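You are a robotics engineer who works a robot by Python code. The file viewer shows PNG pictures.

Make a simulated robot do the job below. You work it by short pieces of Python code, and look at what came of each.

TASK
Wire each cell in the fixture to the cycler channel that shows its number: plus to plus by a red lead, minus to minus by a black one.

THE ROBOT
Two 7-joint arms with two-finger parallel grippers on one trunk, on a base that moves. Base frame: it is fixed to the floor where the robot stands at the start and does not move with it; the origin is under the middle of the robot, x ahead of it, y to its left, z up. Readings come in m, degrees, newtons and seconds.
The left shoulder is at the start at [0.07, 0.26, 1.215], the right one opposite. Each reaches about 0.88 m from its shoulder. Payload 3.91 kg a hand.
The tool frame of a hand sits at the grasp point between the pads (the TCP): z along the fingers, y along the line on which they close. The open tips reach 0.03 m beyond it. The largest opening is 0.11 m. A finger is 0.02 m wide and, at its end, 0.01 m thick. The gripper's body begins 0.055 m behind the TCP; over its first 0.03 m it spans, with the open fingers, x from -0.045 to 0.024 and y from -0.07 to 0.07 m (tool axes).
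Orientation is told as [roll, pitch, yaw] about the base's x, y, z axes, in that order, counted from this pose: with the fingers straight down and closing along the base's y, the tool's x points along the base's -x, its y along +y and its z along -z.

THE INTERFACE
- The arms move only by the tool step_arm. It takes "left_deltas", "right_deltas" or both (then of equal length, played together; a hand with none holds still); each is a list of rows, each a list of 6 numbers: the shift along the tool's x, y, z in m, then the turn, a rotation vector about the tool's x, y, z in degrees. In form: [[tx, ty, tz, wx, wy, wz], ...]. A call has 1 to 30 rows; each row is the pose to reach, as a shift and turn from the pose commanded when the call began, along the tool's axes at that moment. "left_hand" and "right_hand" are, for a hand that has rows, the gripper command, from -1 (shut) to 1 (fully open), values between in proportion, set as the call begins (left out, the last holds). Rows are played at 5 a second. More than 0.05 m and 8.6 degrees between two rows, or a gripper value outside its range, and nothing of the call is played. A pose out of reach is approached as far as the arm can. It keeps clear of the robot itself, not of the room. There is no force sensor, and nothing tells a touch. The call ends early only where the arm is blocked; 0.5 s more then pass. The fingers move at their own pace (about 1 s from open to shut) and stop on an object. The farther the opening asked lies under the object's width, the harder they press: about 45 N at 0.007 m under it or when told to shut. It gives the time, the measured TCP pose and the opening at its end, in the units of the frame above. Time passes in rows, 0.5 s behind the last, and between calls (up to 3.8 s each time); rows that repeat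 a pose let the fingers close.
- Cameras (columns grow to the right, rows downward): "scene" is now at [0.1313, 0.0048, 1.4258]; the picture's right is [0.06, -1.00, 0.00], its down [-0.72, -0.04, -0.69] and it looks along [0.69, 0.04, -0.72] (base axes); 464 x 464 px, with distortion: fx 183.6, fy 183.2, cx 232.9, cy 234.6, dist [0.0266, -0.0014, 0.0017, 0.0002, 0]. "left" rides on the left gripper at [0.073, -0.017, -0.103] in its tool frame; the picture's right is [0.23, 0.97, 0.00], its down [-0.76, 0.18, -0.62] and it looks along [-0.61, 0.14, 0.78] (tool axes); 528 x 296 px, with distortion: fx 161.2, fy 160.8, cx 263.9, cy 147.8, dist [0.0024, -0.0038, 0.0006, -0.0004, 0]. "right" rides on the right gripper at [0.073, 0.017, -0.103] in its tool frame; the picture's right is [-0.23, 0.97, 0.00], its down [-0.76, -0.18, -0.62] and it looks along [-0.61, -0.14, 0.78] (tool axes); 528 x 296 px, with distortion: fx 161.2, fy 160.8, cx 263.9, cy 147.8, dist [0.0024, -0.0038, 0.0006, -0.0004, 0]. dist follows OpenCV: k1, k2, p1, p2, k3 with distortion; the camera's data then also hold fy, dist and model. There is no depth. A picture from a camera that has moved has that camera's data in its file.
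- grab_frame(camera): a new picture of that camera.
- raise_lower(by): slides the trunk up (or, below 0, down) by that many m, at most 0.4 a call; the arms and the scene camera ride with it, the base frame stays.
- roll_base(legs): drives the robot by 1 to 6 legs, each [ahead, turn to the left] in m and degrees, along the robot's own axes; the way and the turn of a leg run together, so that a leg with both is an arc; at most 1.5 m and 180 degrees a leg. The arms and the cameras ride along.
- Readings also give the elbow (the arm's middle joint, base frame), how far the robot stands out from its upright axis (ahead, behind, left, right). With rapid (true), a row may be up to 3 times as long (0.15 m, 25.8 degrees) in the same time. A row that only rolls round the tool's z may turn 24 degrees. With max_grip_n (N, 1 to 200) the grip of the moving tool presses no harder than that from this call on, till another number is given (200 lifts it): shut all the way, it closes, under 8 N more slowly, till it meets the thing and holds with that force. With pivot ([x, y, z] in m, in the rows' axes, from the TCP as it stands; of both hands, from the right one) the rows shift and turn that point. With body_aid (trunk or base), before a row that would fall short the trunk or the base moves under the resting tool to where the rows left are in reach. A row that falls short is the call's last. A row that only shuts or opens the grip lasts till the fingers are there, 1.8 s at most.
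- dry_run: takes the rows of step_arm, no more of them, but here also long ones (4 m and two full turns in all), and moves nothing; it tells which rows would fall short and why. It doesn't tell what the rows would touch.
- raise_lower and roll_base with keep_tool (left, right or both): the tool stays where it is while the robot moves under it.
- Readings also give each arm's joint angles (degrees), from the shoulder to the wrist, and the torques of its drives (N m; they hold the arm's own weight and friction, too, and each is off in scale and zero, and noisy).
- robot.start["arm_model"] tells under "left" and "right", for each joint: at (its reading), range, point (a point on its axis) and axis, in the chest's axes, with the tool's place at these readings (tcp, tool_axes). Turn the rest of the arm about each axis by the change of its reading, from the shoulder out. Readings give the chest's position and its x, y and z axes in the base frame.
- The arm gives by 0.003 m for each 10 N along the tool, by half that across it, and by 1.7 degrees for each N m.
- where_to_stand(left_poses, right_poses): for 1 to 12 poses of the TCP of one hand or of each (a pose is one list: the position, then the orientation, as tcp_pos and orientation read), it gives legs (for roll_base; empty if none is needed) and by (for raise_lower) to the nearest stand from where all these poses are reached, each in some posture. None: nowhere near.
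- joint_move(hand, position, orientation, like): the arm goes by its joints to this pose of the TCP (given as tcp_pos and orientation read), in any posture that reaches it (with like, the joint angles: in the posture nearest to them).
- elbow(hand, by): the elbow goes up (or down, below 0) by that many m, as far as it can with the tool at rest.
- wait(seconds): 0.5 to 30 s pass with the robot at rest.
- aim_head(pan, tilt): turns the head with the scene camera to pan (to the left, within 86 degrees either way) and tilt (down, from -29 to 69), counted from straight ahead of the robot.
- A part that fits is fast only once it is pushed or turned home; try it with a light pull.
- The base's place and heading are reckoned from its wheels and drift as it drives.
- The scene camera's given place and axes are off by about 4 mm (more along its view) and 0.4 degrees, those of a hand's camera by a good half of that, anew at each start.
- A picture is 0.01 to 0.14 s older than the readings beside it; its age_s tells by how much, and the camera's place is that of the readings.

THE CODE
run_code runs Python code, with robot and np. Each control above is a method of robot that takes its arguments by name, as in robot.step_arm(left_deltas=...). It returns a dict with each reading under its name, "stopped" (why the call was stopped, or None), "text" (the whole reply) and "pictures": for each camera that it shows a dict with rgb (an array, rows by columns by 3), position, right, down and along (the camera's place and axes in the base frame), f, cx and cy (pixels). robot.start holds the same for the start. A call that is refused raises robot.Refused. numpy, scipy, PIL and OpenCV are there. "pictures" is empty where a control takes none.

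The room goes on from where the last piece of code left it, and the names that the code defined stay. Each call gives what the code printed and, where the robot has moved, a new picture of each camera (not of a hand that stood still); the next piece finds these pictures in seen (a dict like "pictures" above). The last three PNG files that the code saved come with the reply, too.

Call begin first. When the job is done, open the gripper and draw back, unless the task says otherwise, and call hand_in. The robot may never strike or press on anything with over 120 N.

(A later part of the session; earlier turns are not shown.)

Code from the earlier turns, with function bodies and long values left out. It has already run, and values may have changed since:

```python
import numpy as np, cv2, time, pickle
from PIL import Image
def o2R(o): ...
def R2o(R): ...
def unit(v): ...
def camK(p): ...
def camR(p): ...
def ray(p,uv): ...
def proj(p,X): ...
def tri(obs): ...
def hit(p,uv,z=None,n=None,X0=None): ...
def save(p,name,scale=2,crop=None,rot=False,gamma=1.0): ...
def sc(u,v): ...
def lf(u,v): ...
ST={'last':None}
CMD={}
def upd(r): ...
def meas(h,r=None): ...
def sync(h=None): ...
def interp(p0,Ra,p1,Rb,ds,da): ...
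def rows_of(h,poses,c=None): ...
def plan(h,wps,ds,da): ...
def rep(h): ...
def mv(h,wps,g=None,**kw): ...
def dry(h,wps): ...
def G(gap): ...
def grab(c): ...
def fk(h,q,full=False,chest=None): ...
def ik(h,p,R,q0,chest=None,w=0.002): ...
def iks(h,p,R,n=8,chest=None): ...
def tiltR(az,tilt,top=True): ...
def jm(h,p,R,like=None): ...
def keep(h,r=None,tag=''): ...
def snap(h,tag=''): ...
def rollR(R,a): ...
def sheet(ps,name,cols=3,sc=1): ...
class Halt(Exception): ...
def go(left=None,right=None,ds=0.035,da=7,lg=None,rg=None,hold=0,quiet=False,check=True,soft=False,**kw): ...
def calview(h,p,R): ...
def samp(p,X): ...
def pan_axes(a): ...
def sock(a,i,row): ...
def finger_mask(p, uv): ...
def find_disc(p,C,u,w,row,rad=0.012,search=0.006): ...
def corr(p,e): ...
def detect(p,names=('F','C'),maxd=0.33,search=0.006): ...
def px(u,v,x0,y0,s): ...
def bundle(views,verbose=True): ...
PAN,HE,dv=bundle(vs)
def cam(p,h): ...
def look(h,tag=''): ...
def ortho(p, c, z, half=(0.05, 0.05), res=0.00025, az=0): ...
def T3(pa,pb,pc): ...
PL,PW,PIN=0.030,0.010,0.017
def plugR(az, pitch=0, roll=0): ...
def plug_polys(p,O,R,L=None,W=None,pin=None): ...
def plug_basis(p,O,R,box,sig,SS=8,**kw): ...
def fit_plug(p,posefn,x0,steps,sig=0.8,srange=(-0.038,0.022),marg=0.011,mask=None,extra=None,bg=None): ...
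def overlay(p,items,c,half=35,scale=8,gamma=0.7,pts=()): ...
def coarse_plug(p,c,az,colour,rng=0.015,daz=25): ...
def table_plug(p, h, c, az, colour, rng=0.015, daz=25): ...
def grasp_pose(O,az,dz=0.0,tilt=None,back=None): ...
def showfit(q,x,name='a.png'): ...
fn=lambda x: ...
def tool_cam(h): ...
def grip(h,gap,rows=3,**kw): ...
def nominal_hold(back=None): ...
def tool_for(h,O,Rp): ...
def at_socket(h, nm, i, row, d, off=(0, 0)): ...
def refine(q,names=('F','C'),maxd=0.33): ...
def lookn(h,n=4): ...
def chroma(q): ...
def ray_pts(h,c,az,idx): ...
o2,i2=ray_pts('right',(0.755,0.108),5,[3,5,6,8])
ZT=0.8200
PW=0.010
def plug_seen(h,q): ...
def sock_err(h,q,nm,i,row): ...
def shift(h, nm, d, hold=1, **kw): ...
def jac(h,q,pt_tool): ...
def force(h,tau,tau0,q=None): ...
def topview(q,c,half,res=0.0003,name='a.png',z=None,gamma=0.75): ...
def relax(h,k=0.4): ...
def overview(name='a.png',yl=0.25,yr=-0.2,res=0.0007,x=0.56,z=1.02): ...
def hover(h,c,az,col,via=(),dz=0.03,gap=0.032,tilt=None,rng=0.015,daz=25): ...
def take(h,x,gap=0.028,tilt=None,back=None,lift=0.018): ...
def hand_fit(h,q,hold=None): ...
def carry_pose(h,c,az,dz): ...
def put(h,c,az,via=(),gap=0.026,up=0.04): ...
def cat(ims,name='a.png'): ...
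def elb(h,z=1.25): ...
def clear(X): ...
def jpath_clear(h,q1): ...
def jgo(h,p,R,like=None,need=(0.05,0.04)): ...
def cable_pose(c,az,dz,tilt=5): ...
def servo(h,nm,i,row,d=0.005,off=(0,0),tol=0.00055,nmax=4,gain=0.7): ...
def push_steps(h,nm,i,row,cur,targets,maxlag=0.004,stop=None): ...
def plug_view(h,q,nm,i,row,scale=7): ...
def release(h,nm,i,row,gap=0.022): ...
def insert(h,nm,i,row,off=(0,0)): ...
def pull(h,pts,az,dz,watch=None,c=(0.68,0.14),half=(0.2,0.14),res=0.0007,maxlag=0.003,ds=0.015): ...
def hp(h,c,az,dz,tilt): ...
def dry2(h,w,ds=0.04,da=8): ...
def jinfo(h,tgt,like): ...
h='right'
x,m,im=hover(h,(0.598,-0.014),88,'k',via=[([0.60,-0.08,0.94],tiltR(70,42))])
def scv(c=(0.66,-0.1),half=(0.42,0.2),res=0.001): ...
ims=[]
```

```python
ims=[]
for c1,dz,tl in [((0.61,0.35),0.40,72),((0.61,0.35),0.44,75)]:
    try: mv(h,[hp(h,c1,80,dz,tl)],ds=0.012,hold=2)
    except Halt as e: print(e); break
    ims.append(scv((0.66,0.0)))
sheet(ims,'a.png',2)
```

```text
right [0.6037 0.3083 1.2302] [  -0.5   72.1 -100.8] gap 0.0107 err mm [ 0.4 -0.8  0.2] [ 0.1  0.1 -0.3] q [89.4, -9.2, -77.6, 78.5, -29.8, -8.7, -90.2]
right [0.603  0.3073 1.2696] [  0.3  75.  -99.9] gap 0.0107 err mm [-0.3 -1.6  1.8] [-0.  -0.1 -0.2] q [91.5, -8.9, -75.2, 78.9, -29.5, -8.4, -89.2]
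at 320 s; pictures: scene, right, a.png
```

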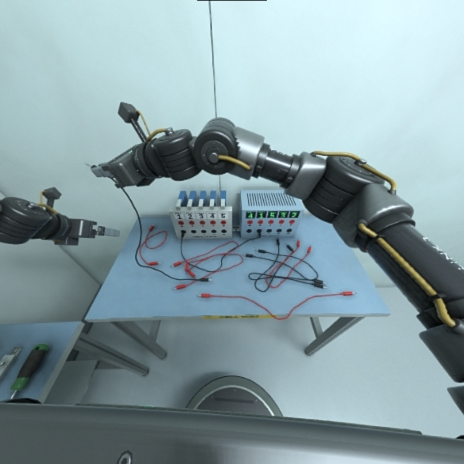

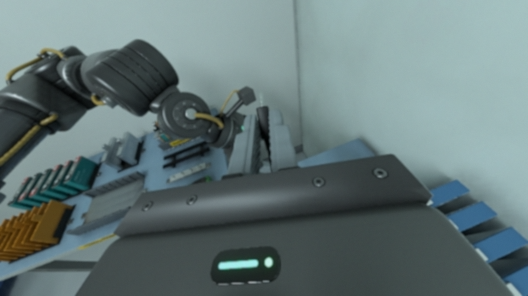

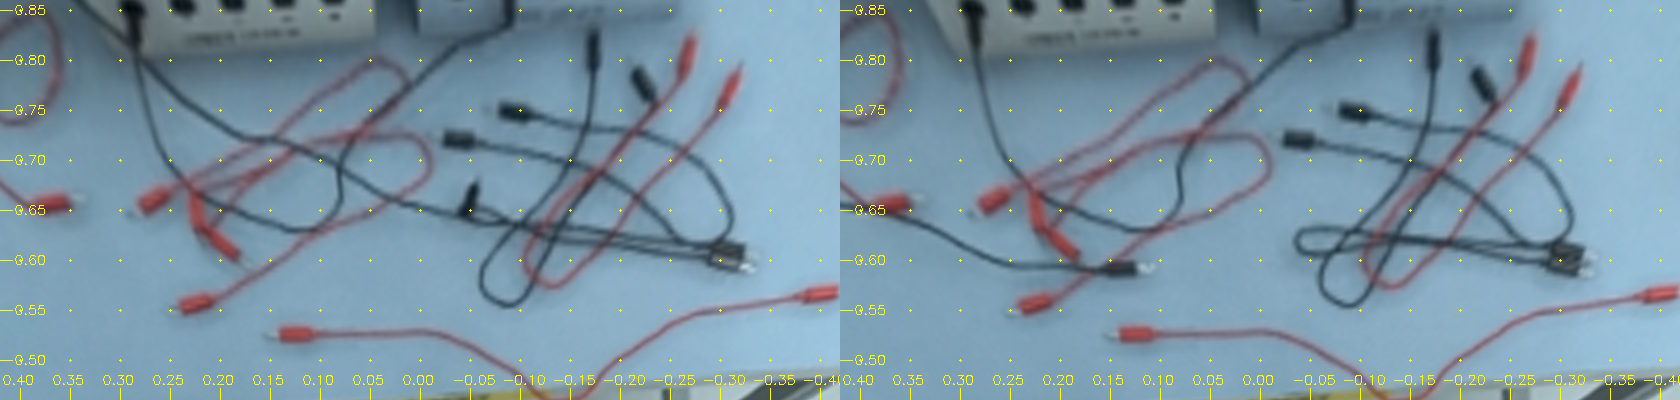

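```python
w=[hp(h,(0.64,0.22),50,0.36,62),hp(h,(0.70,0.14),20,0.2,50),hp(h,(0.745,0.125),4,0.09,45),at_socket(h,'F',3,0,0.03),at_socket(h,'F',3,0,0.008)]
print(dry2(h,w+[at_socket(h,'F',3,0,-0.027)]))
mv(h,w,ds=0.03,hold=1); relax(h)
b=look(h); d,e,im=hand_fit(h,b); print(d,e); cat([im,scv((0.66,0.1))])
```

```text
every row is in reach
right [0.7497 0.1213 0.8907] [  -0.4   44.9 -176.1] gap 0.0107 err mm [-1.2  1.1 -1.5] [ 0.3  0.1 -0.1] q [75.0, -17.3, -103.8, 48.7, -47.1, -43.1, -38.7]
[0.0004 0.0003] 19.328654376471498
at 325 s; pictures: scene, right, a.png
```

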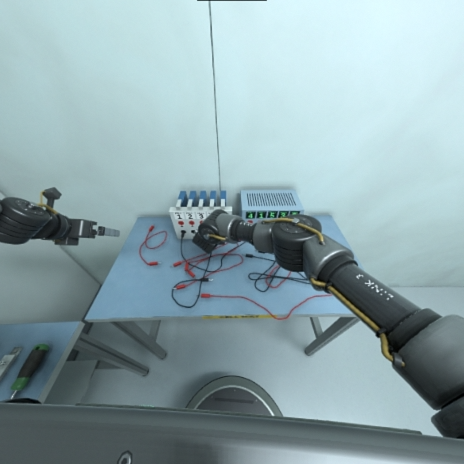

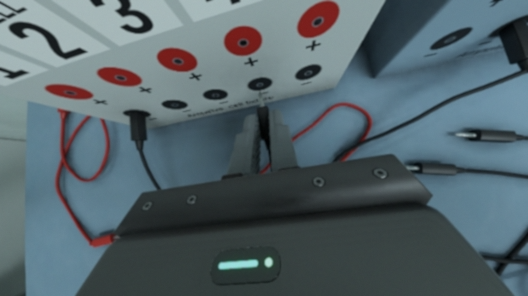

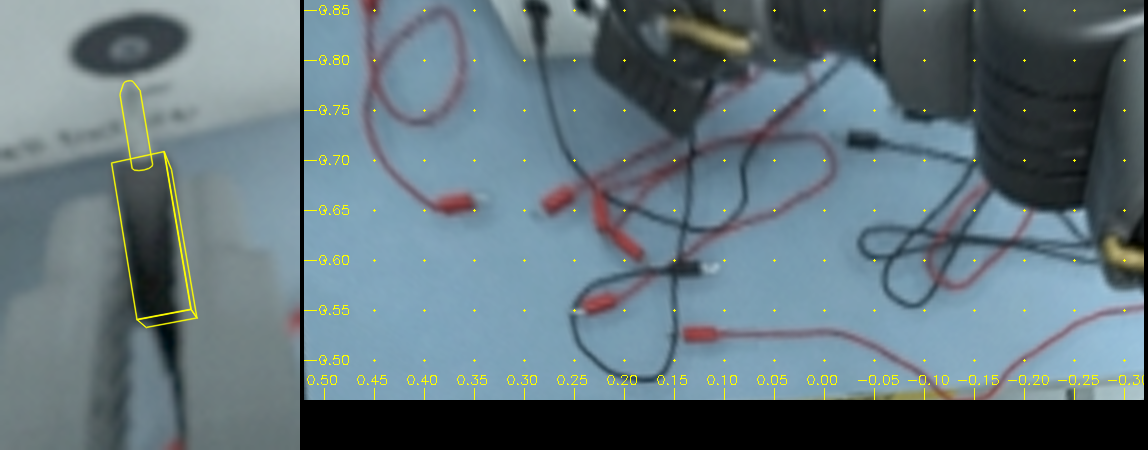

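```python
ok,ims=insert('right','F',3,0); cat(ims)
```

```text
gap,right,up mm [ 7.24 -1.23 -0.54] ang [-0.  -0.1] discs 9
  gap,right,up mm [ 5.66  0.35 -0.01] ang [-0.  -0.1] discs 9
  cmd -2.0 seen [-2.   0.7 -0.4] lag 0.0 [-0.  -0.2] 10
  cmd -5.0 seen [-4.2  0.  -0.6] lag 0.8 [-0.1 -0.3] 10
  cmd -8.0 seen [-6.5  0.  -0.6] lag 1.5 [-0.1 -0.5] 10
  cmd -14.0 seen [-11.5   0.   -0.6] lag 2.5 [-0.1 -0.6] 9
  cmd -19.0 seen [-16.5   0.   -0.7] lag 2.5 [-0.1 -0.5] 7
  cmd -21.5 seen [-17.4   0.   -0.7] lag 4.1 [-0.1 -0.6] 6
  cmd -23.0 seen [-17.5  -0.   -0.8] lag 5.5 [-0.1 -0.7] 6
  cmd -24.5 seen [-17.5  -0.   -0.8] lag 7.0 [-0.  -0.8] 6
  cmd -15.3 seen [-17.5  -0.   -0.6] lag -2.2 [-0.1 -0. ] 6
  cmd -17.8 seen [-17.5  -0.1  -0.7] lag 0.3 [-0.1 -0.3] 6
seated F 3 0
at 335 s; pictures: scene, right, a.png
```

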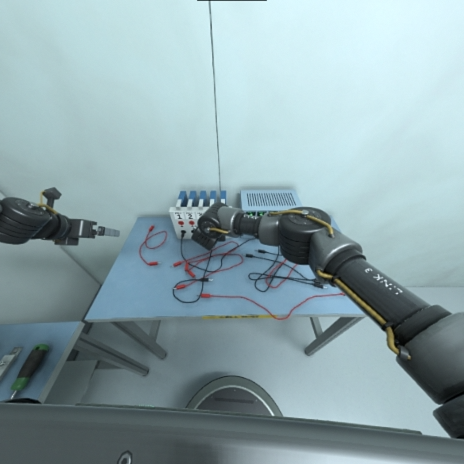

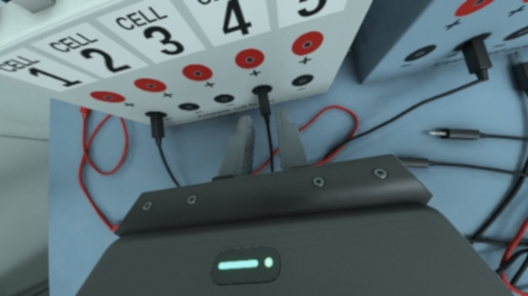

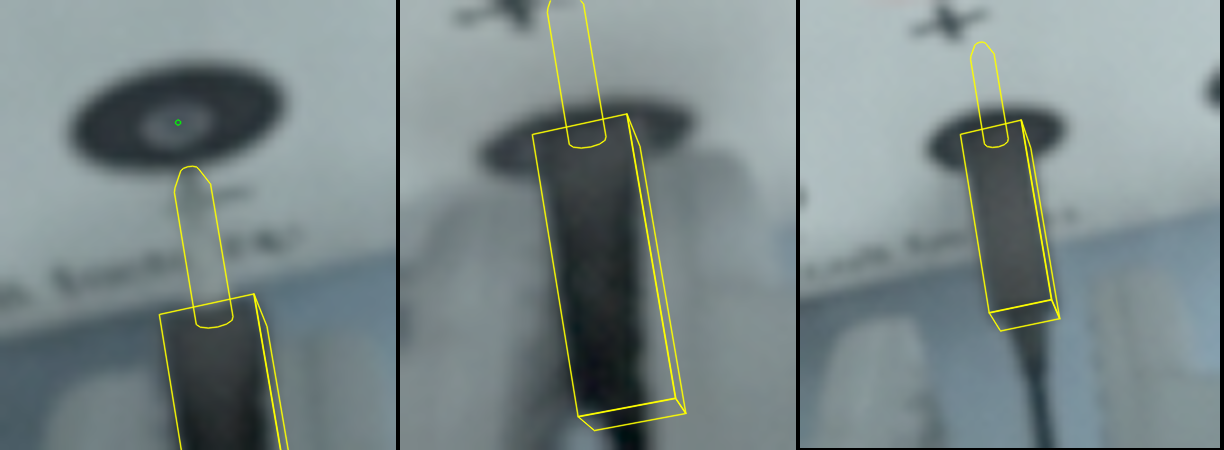

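```python
mv('right',[([0.68,0.05,0.98],tiltR(4,40)),([0.63,-0.15,0.98],tiltR(0,33))],g=1,hold=2,quiet=True); relax('right')
b=lookn('right',2); topview(b,(0.68,-0.13),(0.28,0.17),0.0004,'a.png');
```

```text
at 338 s; pictures: scene, right, a.png
```

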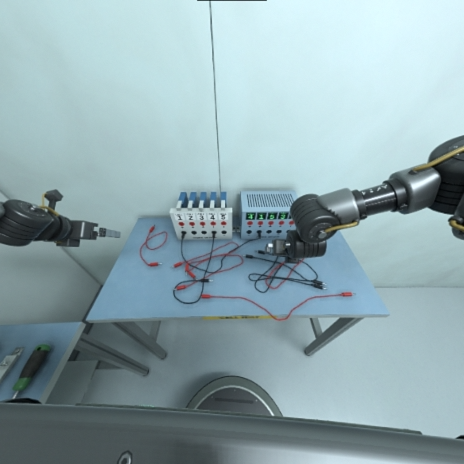

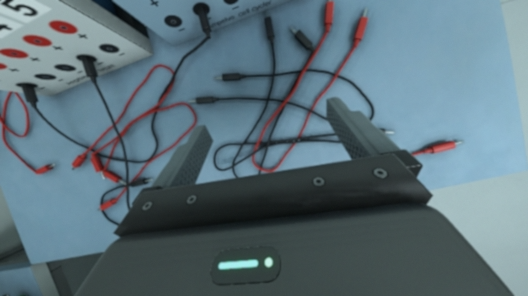

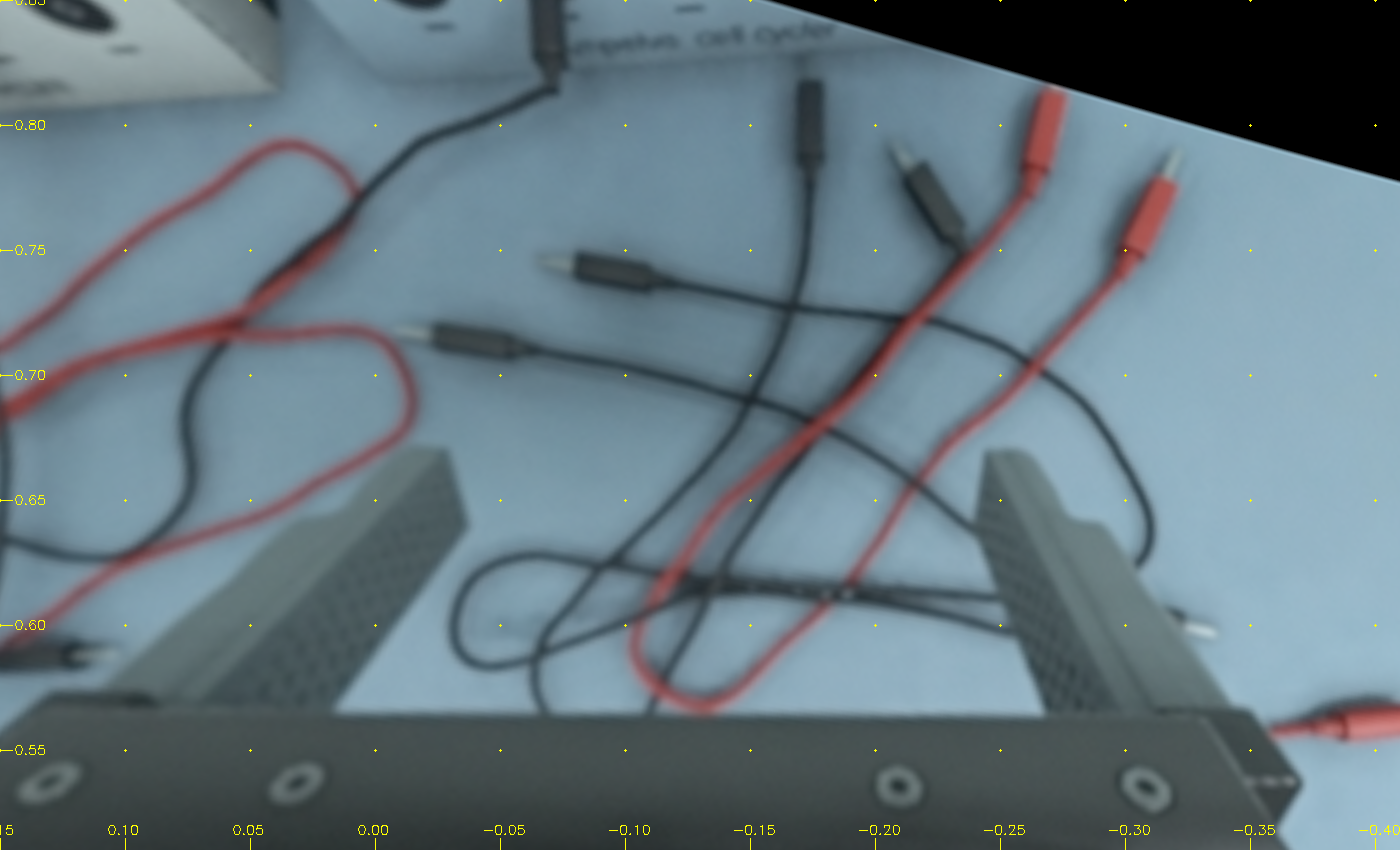

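```python
mv('right',[([0.62,-0.33,1.02],tiltR(0,35))],quiet=True)
h='left'
x,m,im=hover(h,(0.588,0.122),-90,'k',via=[([0.60,0.30,1.0],tiltR(-45,42)),([0.59,0.18,0.93],tiltR(-85,45))]); rep(h); cat([im])
```

```text
plug at [  0.5901   0.1271 -84.919 ] res 15.5 match 0.63
left [0.5887 0.1531 0.8779] [-0.2 45.2 89.9] gap 0.0319 err mm [ 0.4 -1.5 -0.2] [-0.1 -0.1  0. ] q [69.8, 43.9, -98.9, 96.9, -34.1, 12.6, -130.4]
at 343 s; pictures: scene, right, left, a.png
```

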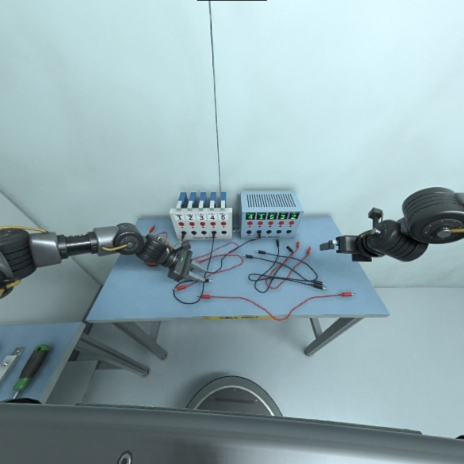

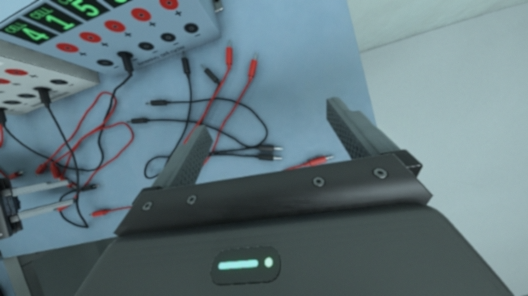

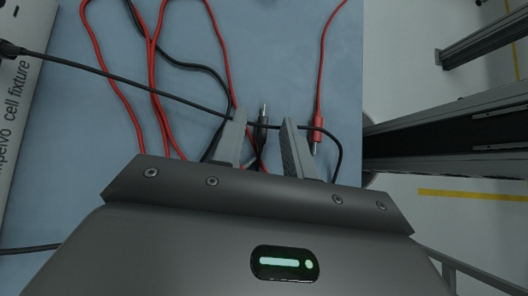

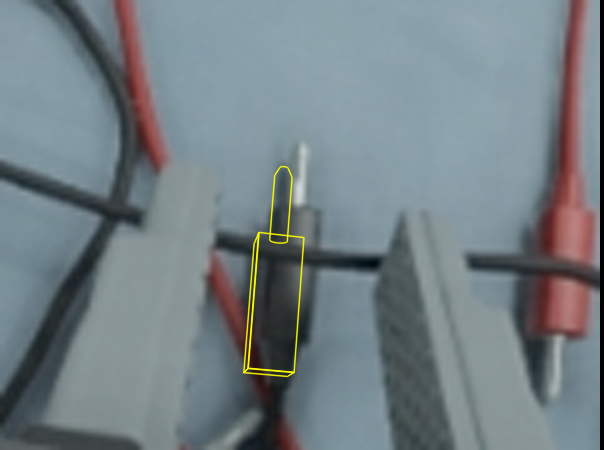

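```python
q=look(h); topview(q,(0.59,0.14),(0.05,0.04),0.00012,'a.png',z=ZT+0.009,gamma=0.7)
x,e=fit_plug(q,lambda x:(np.array([x[0],x[1],ZT+PW/2]),plugR(x[2])),[0.587,0.121,-86],[.0003,.0003,.7],0.7,bg=True,marg=0.008); print(x,e)
```

```text
[  0.5868   0.1214 -88.4315] 14.596910000241193
at 343 s; pictures: a.png
```

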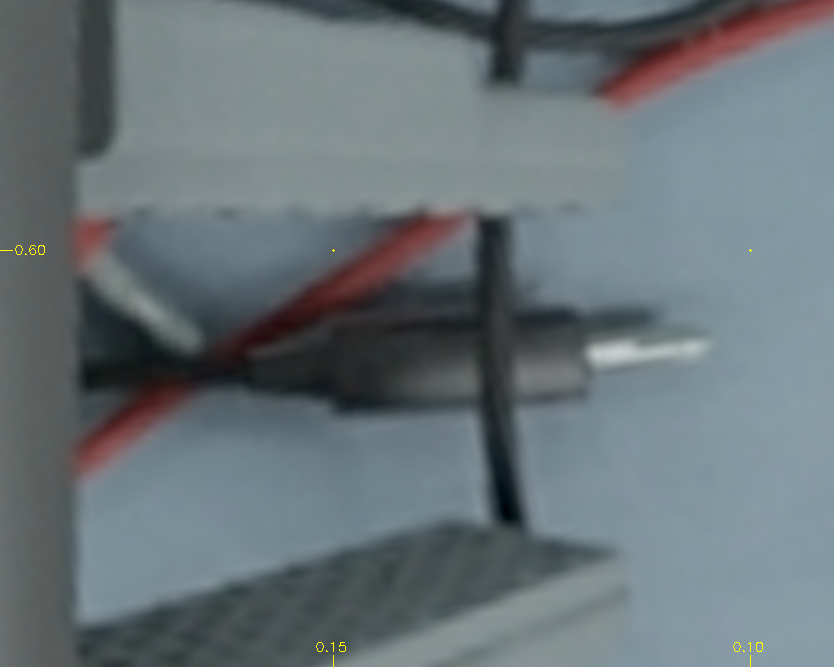

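```python
cp=(0.5858,0.145);caz=-88
mv(h,[cable_pose(cp,caz,0.045,3),cable_pose(cp,caz,0.018,3)],g=G(0.024),hold=1); relax(h)
mv(h,[cable_pose(cp,caz,0.0042,3)],ds=0.005,hold=1)
print(grip(h,0,4)); a=look(h)
mv(h,[cable_pose((0.583,0.16),caz,0.007,3),cable_pose((0.58,0.183),caz,0.022,3),cable_pose((0.58,0.183),caz,0.05,3)],ds=0.008,hold=1); b=look(h)
cat([overlay(q,[],(264,95),half=(90,80),scale=4) for q in (a,b)])
```

```text
left [0.5865 0.1461 0.8697] [ 0.   2.9 92. ] gap 0.0237 err mm [ 0.8 -0.5  1.2] [ 0.1  0.  -0. ] q [83.8, 21.0, -109.2, 96.7, -66.4, -7.5, -103.1]
left [0.5857 0.1469 0.8547] [ 0.1  3.  92.2] gap 0.0237 err mm [-0.   0.3  0. ] [-0.   0.1  0.2] q [82.2, 20.8, -109.8, 95.2, -65.2, -8.4, -104.4]
0.0103
left [0.5809 0.1858 0.9006] [ 0.1  3.  92.2] gap 0.0103 err mm [1.  1.2 0.1] [-0.   0.1  0.2] q [87.3, 27.5, -108.2, 103.0, -68.6, -6.0, -103.4]
at 350 s; pictures: scene, left, a.png
```

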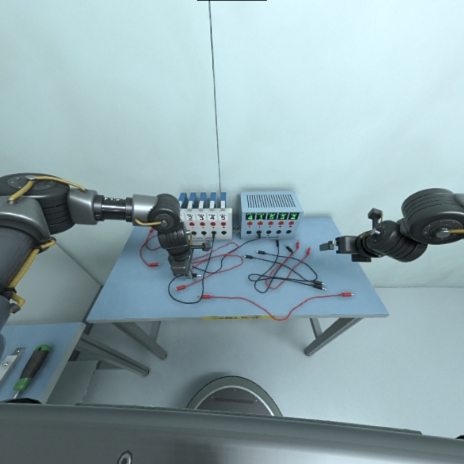

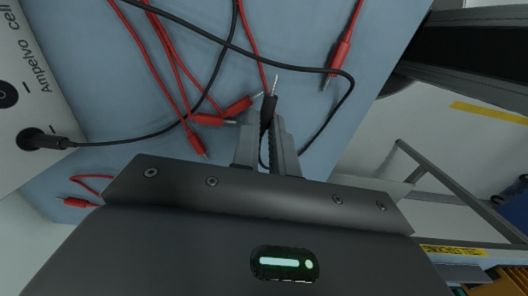

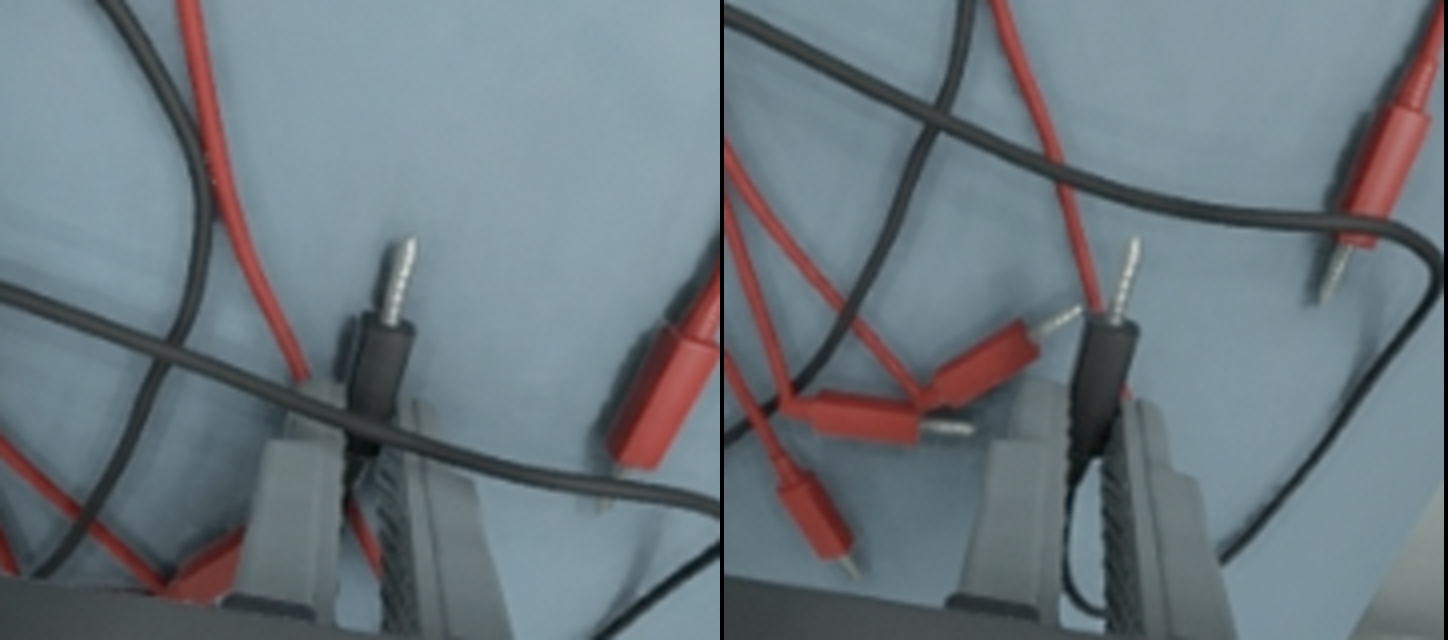

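```python
mv(h,[cable_pose((0.56,0.17),-85,0.14,3),cable_pose((0.56,0.06),-70,0.16,3),cable_pose((0.575,0.02),-50,0.08,3),cable_pose((0.585,0.02),-45,0.02,3)],ds=0.025,hold=1)
b=look(h); cat([overlay(b,[],(264,95),half=(130,90),scale=3),scv((0.66,0.1),(0.3,0.22),0.0008)])
```

```text
left [0.5836 0.0225 0.8691] [  0.4   3.  134.9] gap 0.0104 err mm [-0.3  1.4 -1.4] [-0.3  0.3 -0.1] q [86.0, 2.2, -112.3, 87.6, -64.8, -4.8, -49.8]
at 354 s; pictures: scene, left, a.png
```

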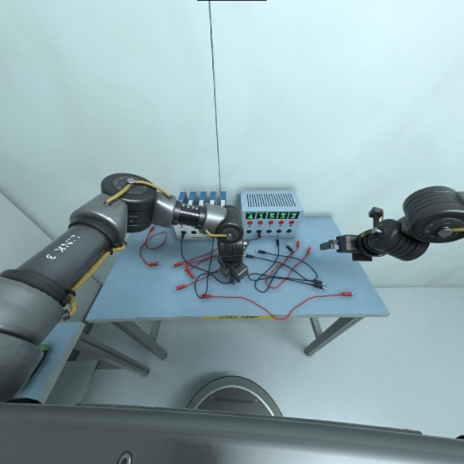

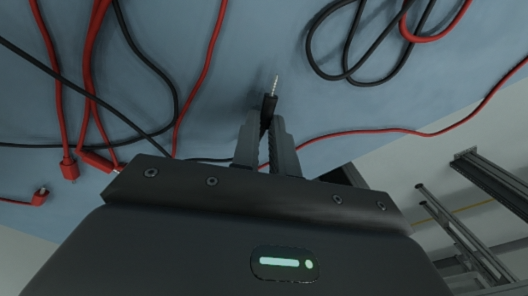

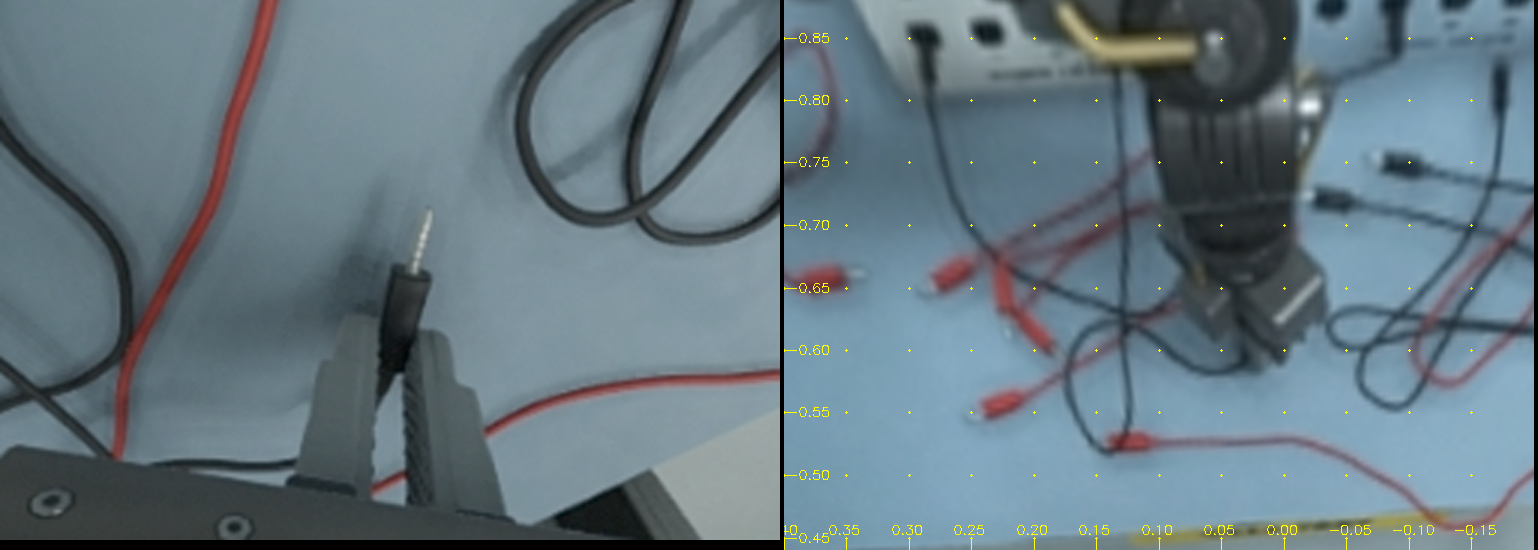

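```python
mv(h,[cable_pose((0.585,0.02),-45,0.0045,3)],ds=0.007,hold=1,quiet=True)
grip(h,0.026,3)
mv(h,[cable_pose((0.585,0.02),-45,0.06,10)],quiet=True)
x,m,im=hover(h,(0.602,0.003),-45,'k',rng=0.02,daz=35); rep(h); cat([im])
```

```text
plug at [  0.5938   0.0146 -64.0156] res 16.6 match 0.60
left [0.5794 0.027  0.8786] [  0.2  44.8 135.4] gap 0.0315 err mm [0.7 0.1 0.2] [0.  0.1 0.2] q [71.3, 26.3, -110.3, 113.2, -18.6, -46.4, -81.8]
at 359 s; pictures: scene, left, a.png
```

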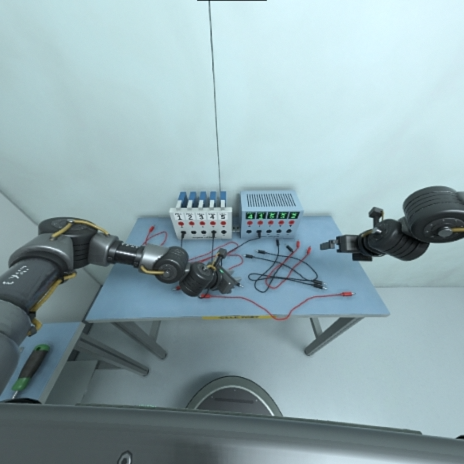

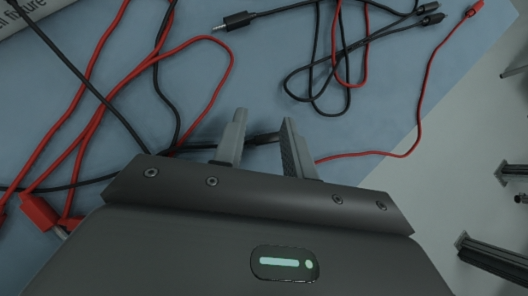

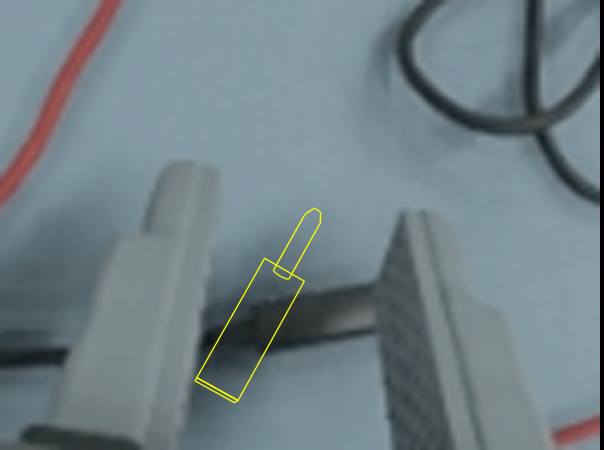

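```python
q=look(h)
A=hit(q,px(378,305,204,75,5),z=ZT+0.007);B=hit(q,px(265,325,204,75,5),z=ZT+0.007); az=np.degrees(np.arctan2(*(A-B)[[1,0]])); c=B[:2]+0.03*unit((A-B)[:2]); print(A,B,az,c)
x,m,im=hover(h,c,az,'k',via=[(CMD[h][0]+[0,0,0.03],None)]); rep(h); cat([im])
```

```text
[0.5755 0.0007 0.827 ] [0.5862 0.0246 0.827 ] -114.0521750417756 [ 0.574  -0.0028]
plug at [   0.5749   -0.0023 -112.9695] res 9.2 match 0.76
left [0.5864 0.0262 0.8797] [-0.2 44.9 65.7] gap 0.0315 err mm [-0.8 -1.   0.8] [ 0.  -0.1 -0.1] q [82.1, 18.9, -118.6, 82.6, -26.3, 29.4, -132.0]
at 362 s; pictures: scene, left, a.png
```

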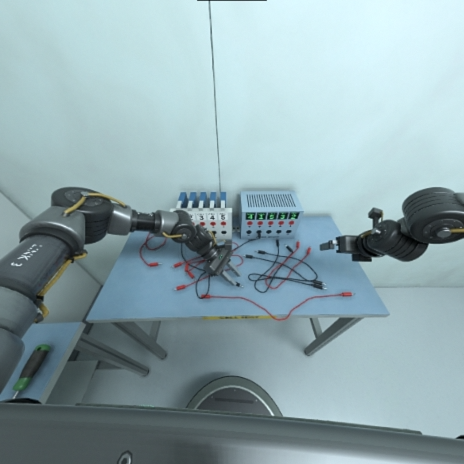

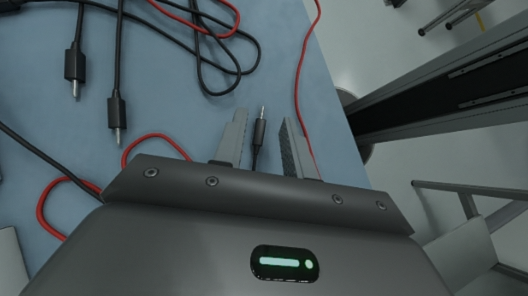

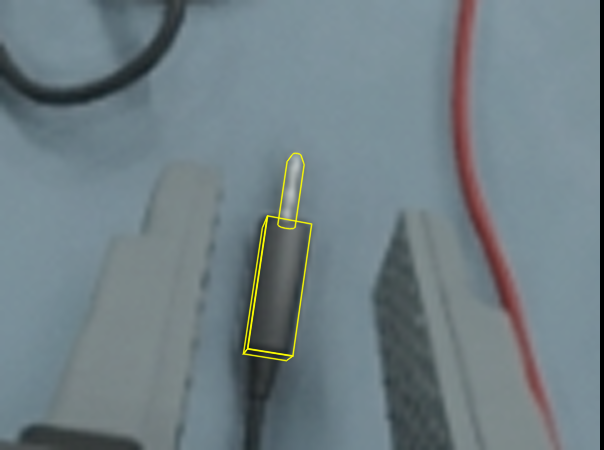

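```python
im2,q=take(h,x)
assert 0.0095<ST['last'][h+'_finger_gap']<0.0115
def to_socket(h,nm,i,row,via=(),lift=0.035):
    p1,R=at_socket(h,nm,i,row,0.045); p2,_=at_socket(h,nm,i,row,0.02); p3,_=at_socket(h,nm,i,row,0.008)
    w=list(via)+[(p1+[0,0,lift],R),(p2+[0,0,lift*0.3],R),(p3,R)]
    mv(h,w,ds=0.025,hold=1); relax(h)
    t=dry(h,[at_socket(h,nm,i,row,-0.028)])
    if 'every row' not in t: raise Halt(t)
    d,e,im=hand_fit(h,look(h)); print('in hand now',(d*1e3).round(1)); return im
im3=to_socket(h,'C',0,0,via=[carry_pose(h,(0.59,-0.005),-100,0.06),carry_pose(h,(0.67,-0.02),-45,0.09)])
OFF={'left':(0,-0.0001),'right':(-0.0001,-0.0004)}
ok,ims=insert(h,'C',0,0,OFF[h]); cat([im2]+ims)
```

```text
gap 0.011 0.011 touch mm 0.4 0.3 in hand (along, left) mm [ 2.2 -0.3] res 11.7
left [ 0.7625 -0.0408  0.8923] [   0.3   44.8 -175.6] gap 0.011 err mm [ 0.9  1.2 -0. ] [-0.2  0.2 -0. ] q [73.4, -7.3, -97.8, 58.1, -52.8, -51.5, -33.7]
in hand now [0.  0.4]
  gap,right,up mm [ 6.99 -0.84 -0.44] ang [ 0.  -0.1] discs 11
  gap,right,up mm [ 6.14  0.19 -0.49] ang [ 0.1 -0.1] discs 11
  cmd -2.0 seen [-1.3  1.3 -0.5] lag 0.7 [ 0.1 -0.1] 9
  cmd -5.0 seen [-4.  -0.1  0.2] lag 1.0 [-0.  -0.1] 10
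  cmd -8.0 seen [-5.6 -0.2  0.1] lag 2.4 [-0.1 -0.1] 9
  cmd -14.0 seen [-11.5  -0.1   0. ] lag 2.5 [-0.2 -0.2] 7
  cmd -19.0 seen [-13.4  -0.    0. ] lag 5.6 [-0.1 -0.5] 7
  cmd -21.5 seen [-17.3   0.2  -0.3] lag 4.2 [-0.  -0.4] 5
  cmd -23.0 seen [-17.8   0.2  -0.3] lag 5.2 [-0.  -0.4] 4
  cmd -24.5 seen [-17.8   0.3  -0.3] lag 6.7 [-0.  -0.6] 5
  cmd -15.6 seen [-17.8   0.1  -0. ] lag -2.2 [-0.1  0.3] 6
  cmd -18.1 seen [-17.7   0.1  -0. ] lag 0.4 [-0.1  0.2] 5
seated C 0 0
at 380 s; pictures: scene, left, a.png
```

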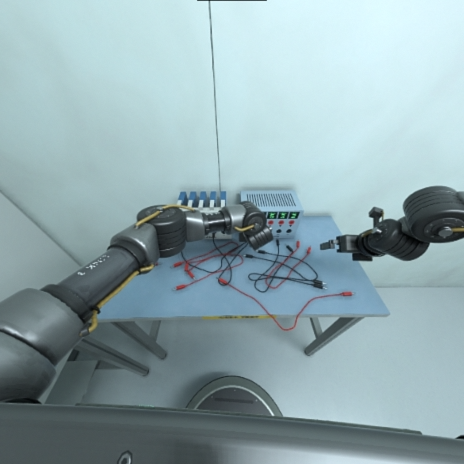

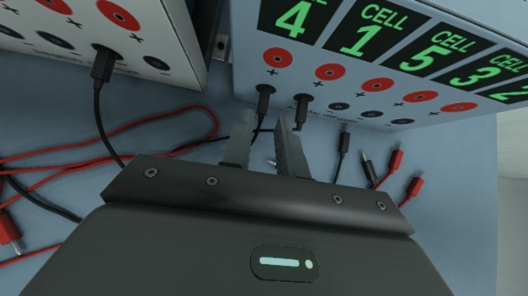

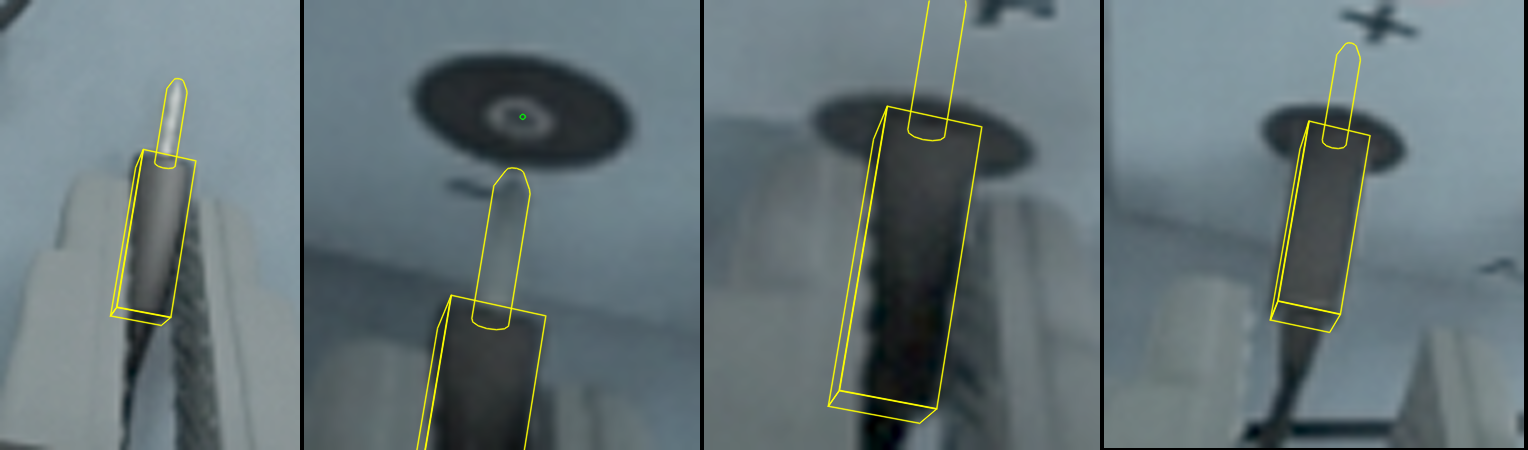

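```python
mv(h,[([0.68,0.02,0.98],tiltR(0,40))],quiet=True)
def both(yl=0.15,yr=-0.25,x=0.59,z=1.0,res=0.00065):
    go(left=[([x,yl,z],tiltR(0,35))],right=[([x,yr,z],tiltR(0,35))],lg=1,rg=1,hold=2,quiet=True); relax('left');relax('right')
    a=look('left');b=look('right')
    A=topview(a,(0.65,0.0),(0.52,0.22),res,None);B=topview(b,(0.65,0.0),(0.52,0.22),res,None)
    k=int((0.52-(yl+yr)/2)/res); A[:,k:]=B[:,k:]; Image.fromarray(A).save('a.png'); return a,b
a,b=both()
```

```text
at 383 s; pictures: scene, right, left, a.png
```

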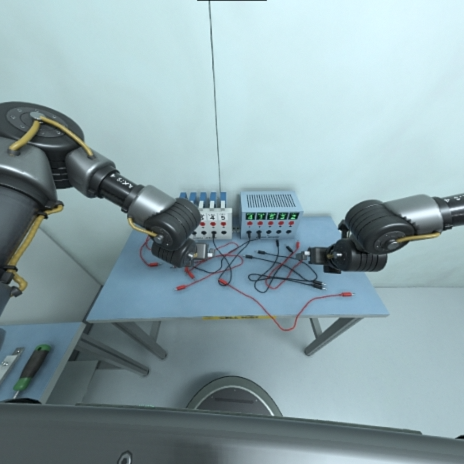

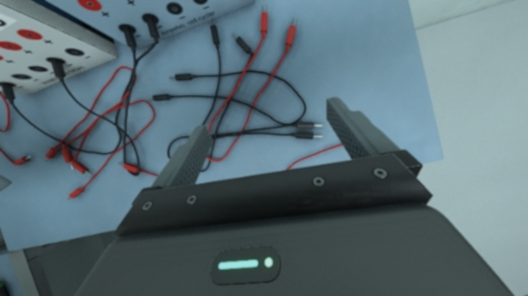

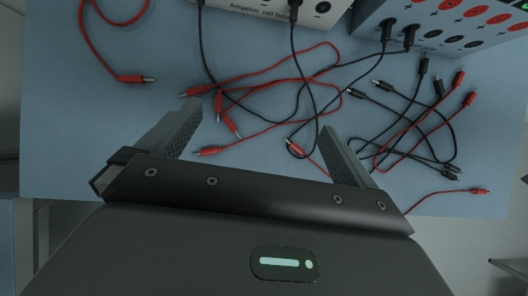

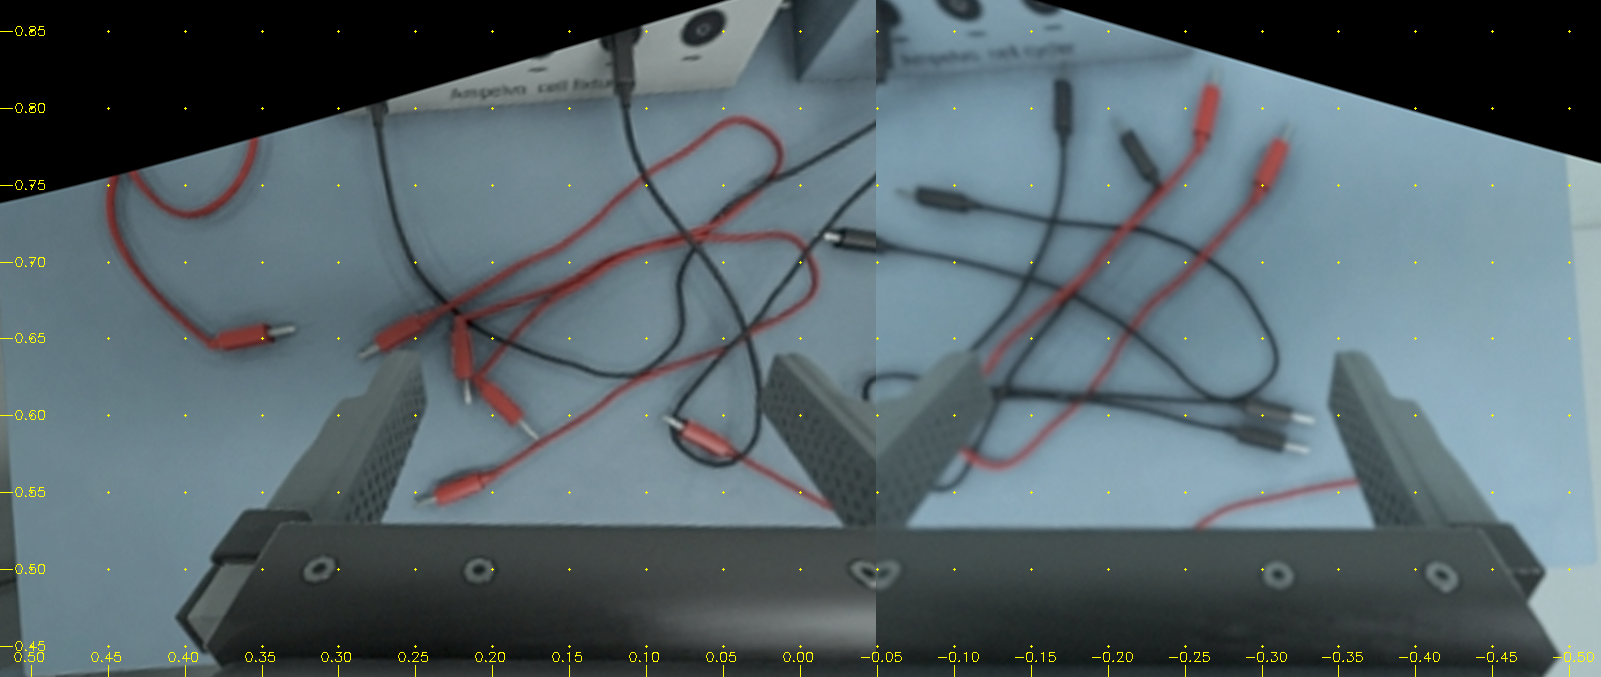

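```python
HN=nominal_hold()
def sock_pose(nm,i,row,d,roll=0):
    a=PAN[nm];n,u,w=pan_axes(a); Rp=plugR(a[3],0,roll); R=Rp@HN[1].T
    return sock(a,i,row)-n*(d+PIN)-R@HN[0],R
for i in (2,1):
    for roll in (0,20):
        p,R=sock_pose('F',i,0,-0.026,roll); q,e,m=ik('right',p,R,[70,-10,-100,50,-45,-40,-40]); print('right F',i,roll,q.round(0),'%.4f'%e,round(m),R[:,2].round(2))
for hh,c,az in [('right',(0.58,-0.33),-105),('right',(0.70,-0.38),-100),('left',(0.52,0.15),90),('left',(0.57,0.32),80),('left',(0.55,0.26),100),('left',(0.645,0.275),115)]:
    for q0 in ([85,10,-130,90,-70,-20,80],[40,10,-30,100,0,-100,0]):
        q,e,m=ik(hh,*grasp_pose(c,az),q0); print(hh,c,az,q.round(0),'%.4f'%e,round(m))
```

```text
right F 2 0 [  59.  -23.  -71.   32.  -11.  -53. -101.] 0.0109 0 [ 0.71  0.05 -0.71]
right F 2 20 [ 60. -16. -75.  41. -18. -41. -78.] 0.0000 7 [ 0.69  0.29 -0.66]
right F 1 0 [ 59. -23. -75.  36. -12. -52. -97.] 0.0385 0 [ 0.71  0.05 -0.71]
right F 1 20 [ 60. -23. -74.  30. -13. -37. -83.] 0.0092 0 [ 0.69  0.29 -0.66]
right (0.58, -0.33) -105 [  86.   -2. -147.   71.  -80.   13.   87.] 0.0000 0
right (0.58, -0.33) -105 [  29.   20.  -43.   85.    0. -115.  -50.] 0.0654 0
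right (0.7, -0.38) -100 [  72.   -7. -147.   16.  -83.   11.   41.] 0.0096 0
right (0.7, -0.38) -100 [  46.   13.  -44.   55.   -1. -111.  -61.] 0.0000 4
left (0.52, 0.15) 90 [  85.  -23. -142.   78.  -84.   14.   98.] 0.0043 0
left (0.52, 0.15) 90 [  27.   10.  -61.   93.    0. -115.  -42.] 0.0945 0
left (0.57, 0.32) 80 [  89.   -2. -147.   94.  -78.   -7.   89.] 0.0000 0
left (0.57, 0.32) 80 [  26.   29.  -54.  103.    0. -115.  -60.] 0.0370 0
left (0.55, 0.26) 100 [  87.  -10. -146.   79.  -79.   14.   96.] 0.0000 1
left (0.55, 0.26) 100 [  26.   18.  -49.   93.    0. -115.  -46.] 0.0827 0
left (0.645, 0.275) 115 [  80.  -10. -147.   41.  -84.   23.   73.] 0.0262 0
left (0.645, 0.275) 115 [  63.   -5.  -22.    6.  -72. -109.   21.] 0.0001 4
at 383 s; pictures: none, as the robot has not moved
```

```python
mv('left',[([0.60,0.44,1.05],tiltR(0,38))],quiet=True)
h='right'
w=[([0.58,-0.33,0.97],tiltR(-45,35)),grasp_pose((0.566,-0.428),-80,0.05),grasp_pose((0.566,-0.428),-80,-0.002)]
print(dry2(h,w))
x,m,im=hover(h,(0.566,-0.428),-80,'r',via=w[:1]); rep(h); cat([im])
```

```text
every row is in reach
plug at [  0.5636  -0.4123 -83.5672] res 8.8 match 0.94
right [ 0.5575 -0.3937  0.8774] [  0.1  45.1 100. ] gap 0.032 err mm [-1.6  0.7 -0.5] [-0.1  0.  -0. ] q [91.9, 13.8, -147.0, 102.4, -79.3, -17.9, 84.1]
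at 389 s; pictures: scene, right, left, a.png
```

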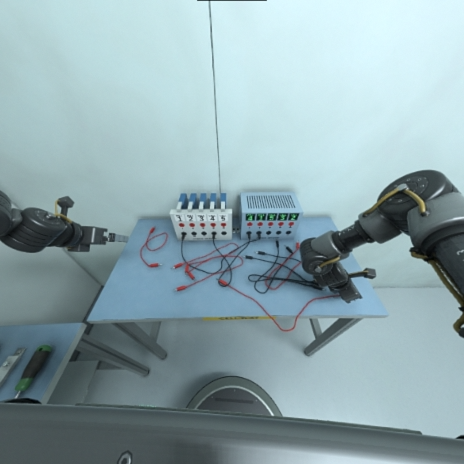

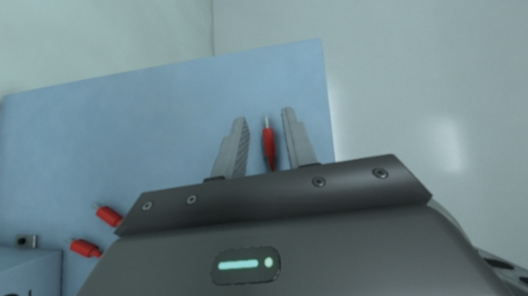

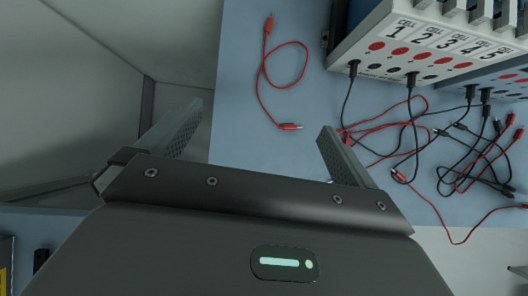

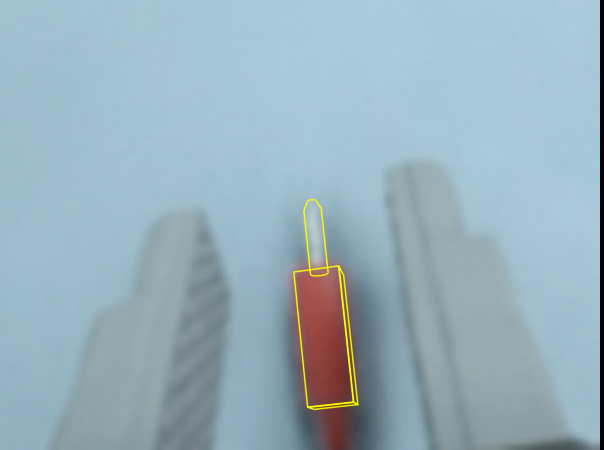

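```python
im2,q=take(h,x)
assert 0.0095<ST['last'][h+'_finger_gap']<0.0115
w=[hp(h,(0.58,-0.41),-50,0.10,45),hp(h,(0.60,-0.36),-10,0.24,50),hp(h,(0.60,-0.30),20,0.33,60)]
print(dry2(h,w)); mv(h,w,ds=0.03,hold=1); i1=scv((0.63,-0.08),(0.3,0.2),0.0008)
def trunk(by):
    r=upd(robot.raise_lower(by=by)); sync(); print('trunk',r['chest position'],r['stopped'])
trunk(0.07); i2=scv((0.63,-0.08),(0.3,0.2),0.0008)
cat([i1,i2])
```

```text
gap 0.0107 0.0107 touch mm 0.0 1.9 in hand (along, left) mm [2.4 0.1] res 8.3
right hand would fall short: row 5, 6, 7, 8, 9, 10, 11, 12, 13, 14, 15 (row 5: joint 3, 5 at its end (1 is at the shoulder); short by 0.008 m and 3.0 degrees; the last pose is in reach with the trunk moved by -0.1 m; with body_aid the robot looks for a place from which the rows are in reach)
Traceback (most recent call last):
  File "code97", line 5, in <module>
    print(dry2(h,w)); mv(h,w,ds=0.03,hold=1); i1=scv((0.63,-0.08),(0.3,0.2),0.0008)
                      ~~^^^^^^^^^^^^^^^^^^^^
Halt: DRY: right hand would fall short: row 5, 6, 7, 8, 9, 10, 11, 12, 13, 14, 15, 16, 17 (row 5: joint 3, 5 at its end (1 is at the shoulder); short by 0.008 m and 3.0 degrees; the last pose is in reach with the trunk moved by -0.1 m; with body_aid the robot looks for a place from which the rows are in reach)
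at 393 s; pictures: scene, right
```

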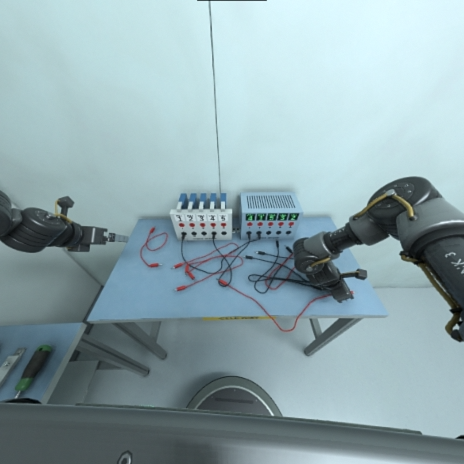

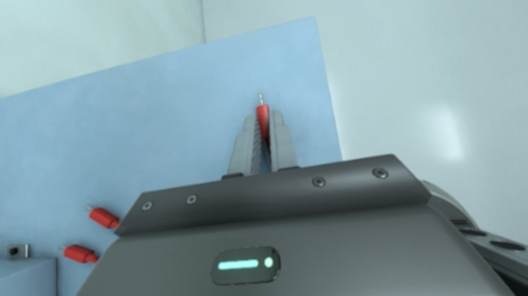

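```python
w=[hp(h,(0.57,-0.42),-80,0.06,35),hp(h,(0.59,-0.41),-45,0.09,25),hp(h,(0.61,-0.38),0,0.13,30),hp(h,(0.61,-0.34),30,0.24,50),hp(h,(0.60,-0.30),45,0.33,60)]
print(dry2(h,w)); mv(h,w,ds=0.03,hold=1); i1=scv((0.63,-0.08),(0.3,0.2),0.0008)
def trunk(by):
    r=upd(robot.raise_lower(by=by)); sync(); print('trunk',r['chest position'],r['stopped'])
trunk(0.07); i2=scv((0.63,-0.08),(0.3,0.2),0.0008)
cat([i1,i2])
```

```text
every row is in reach
right [ 0.5716 -0.329   1.168 ] [   0.2   60.1 -134.8] gap 0.0107 err mm [ 0.1  0.2 -0.2] [ 0.  -0.1  0. ] q [107.9, 85.1, -103.4, 130.8, -32.1, 1.6, -86.4]
trunk [0.0906, -0.0005, 1.3479] None
at 401 s; pictures: scene, right, left, a.png
```

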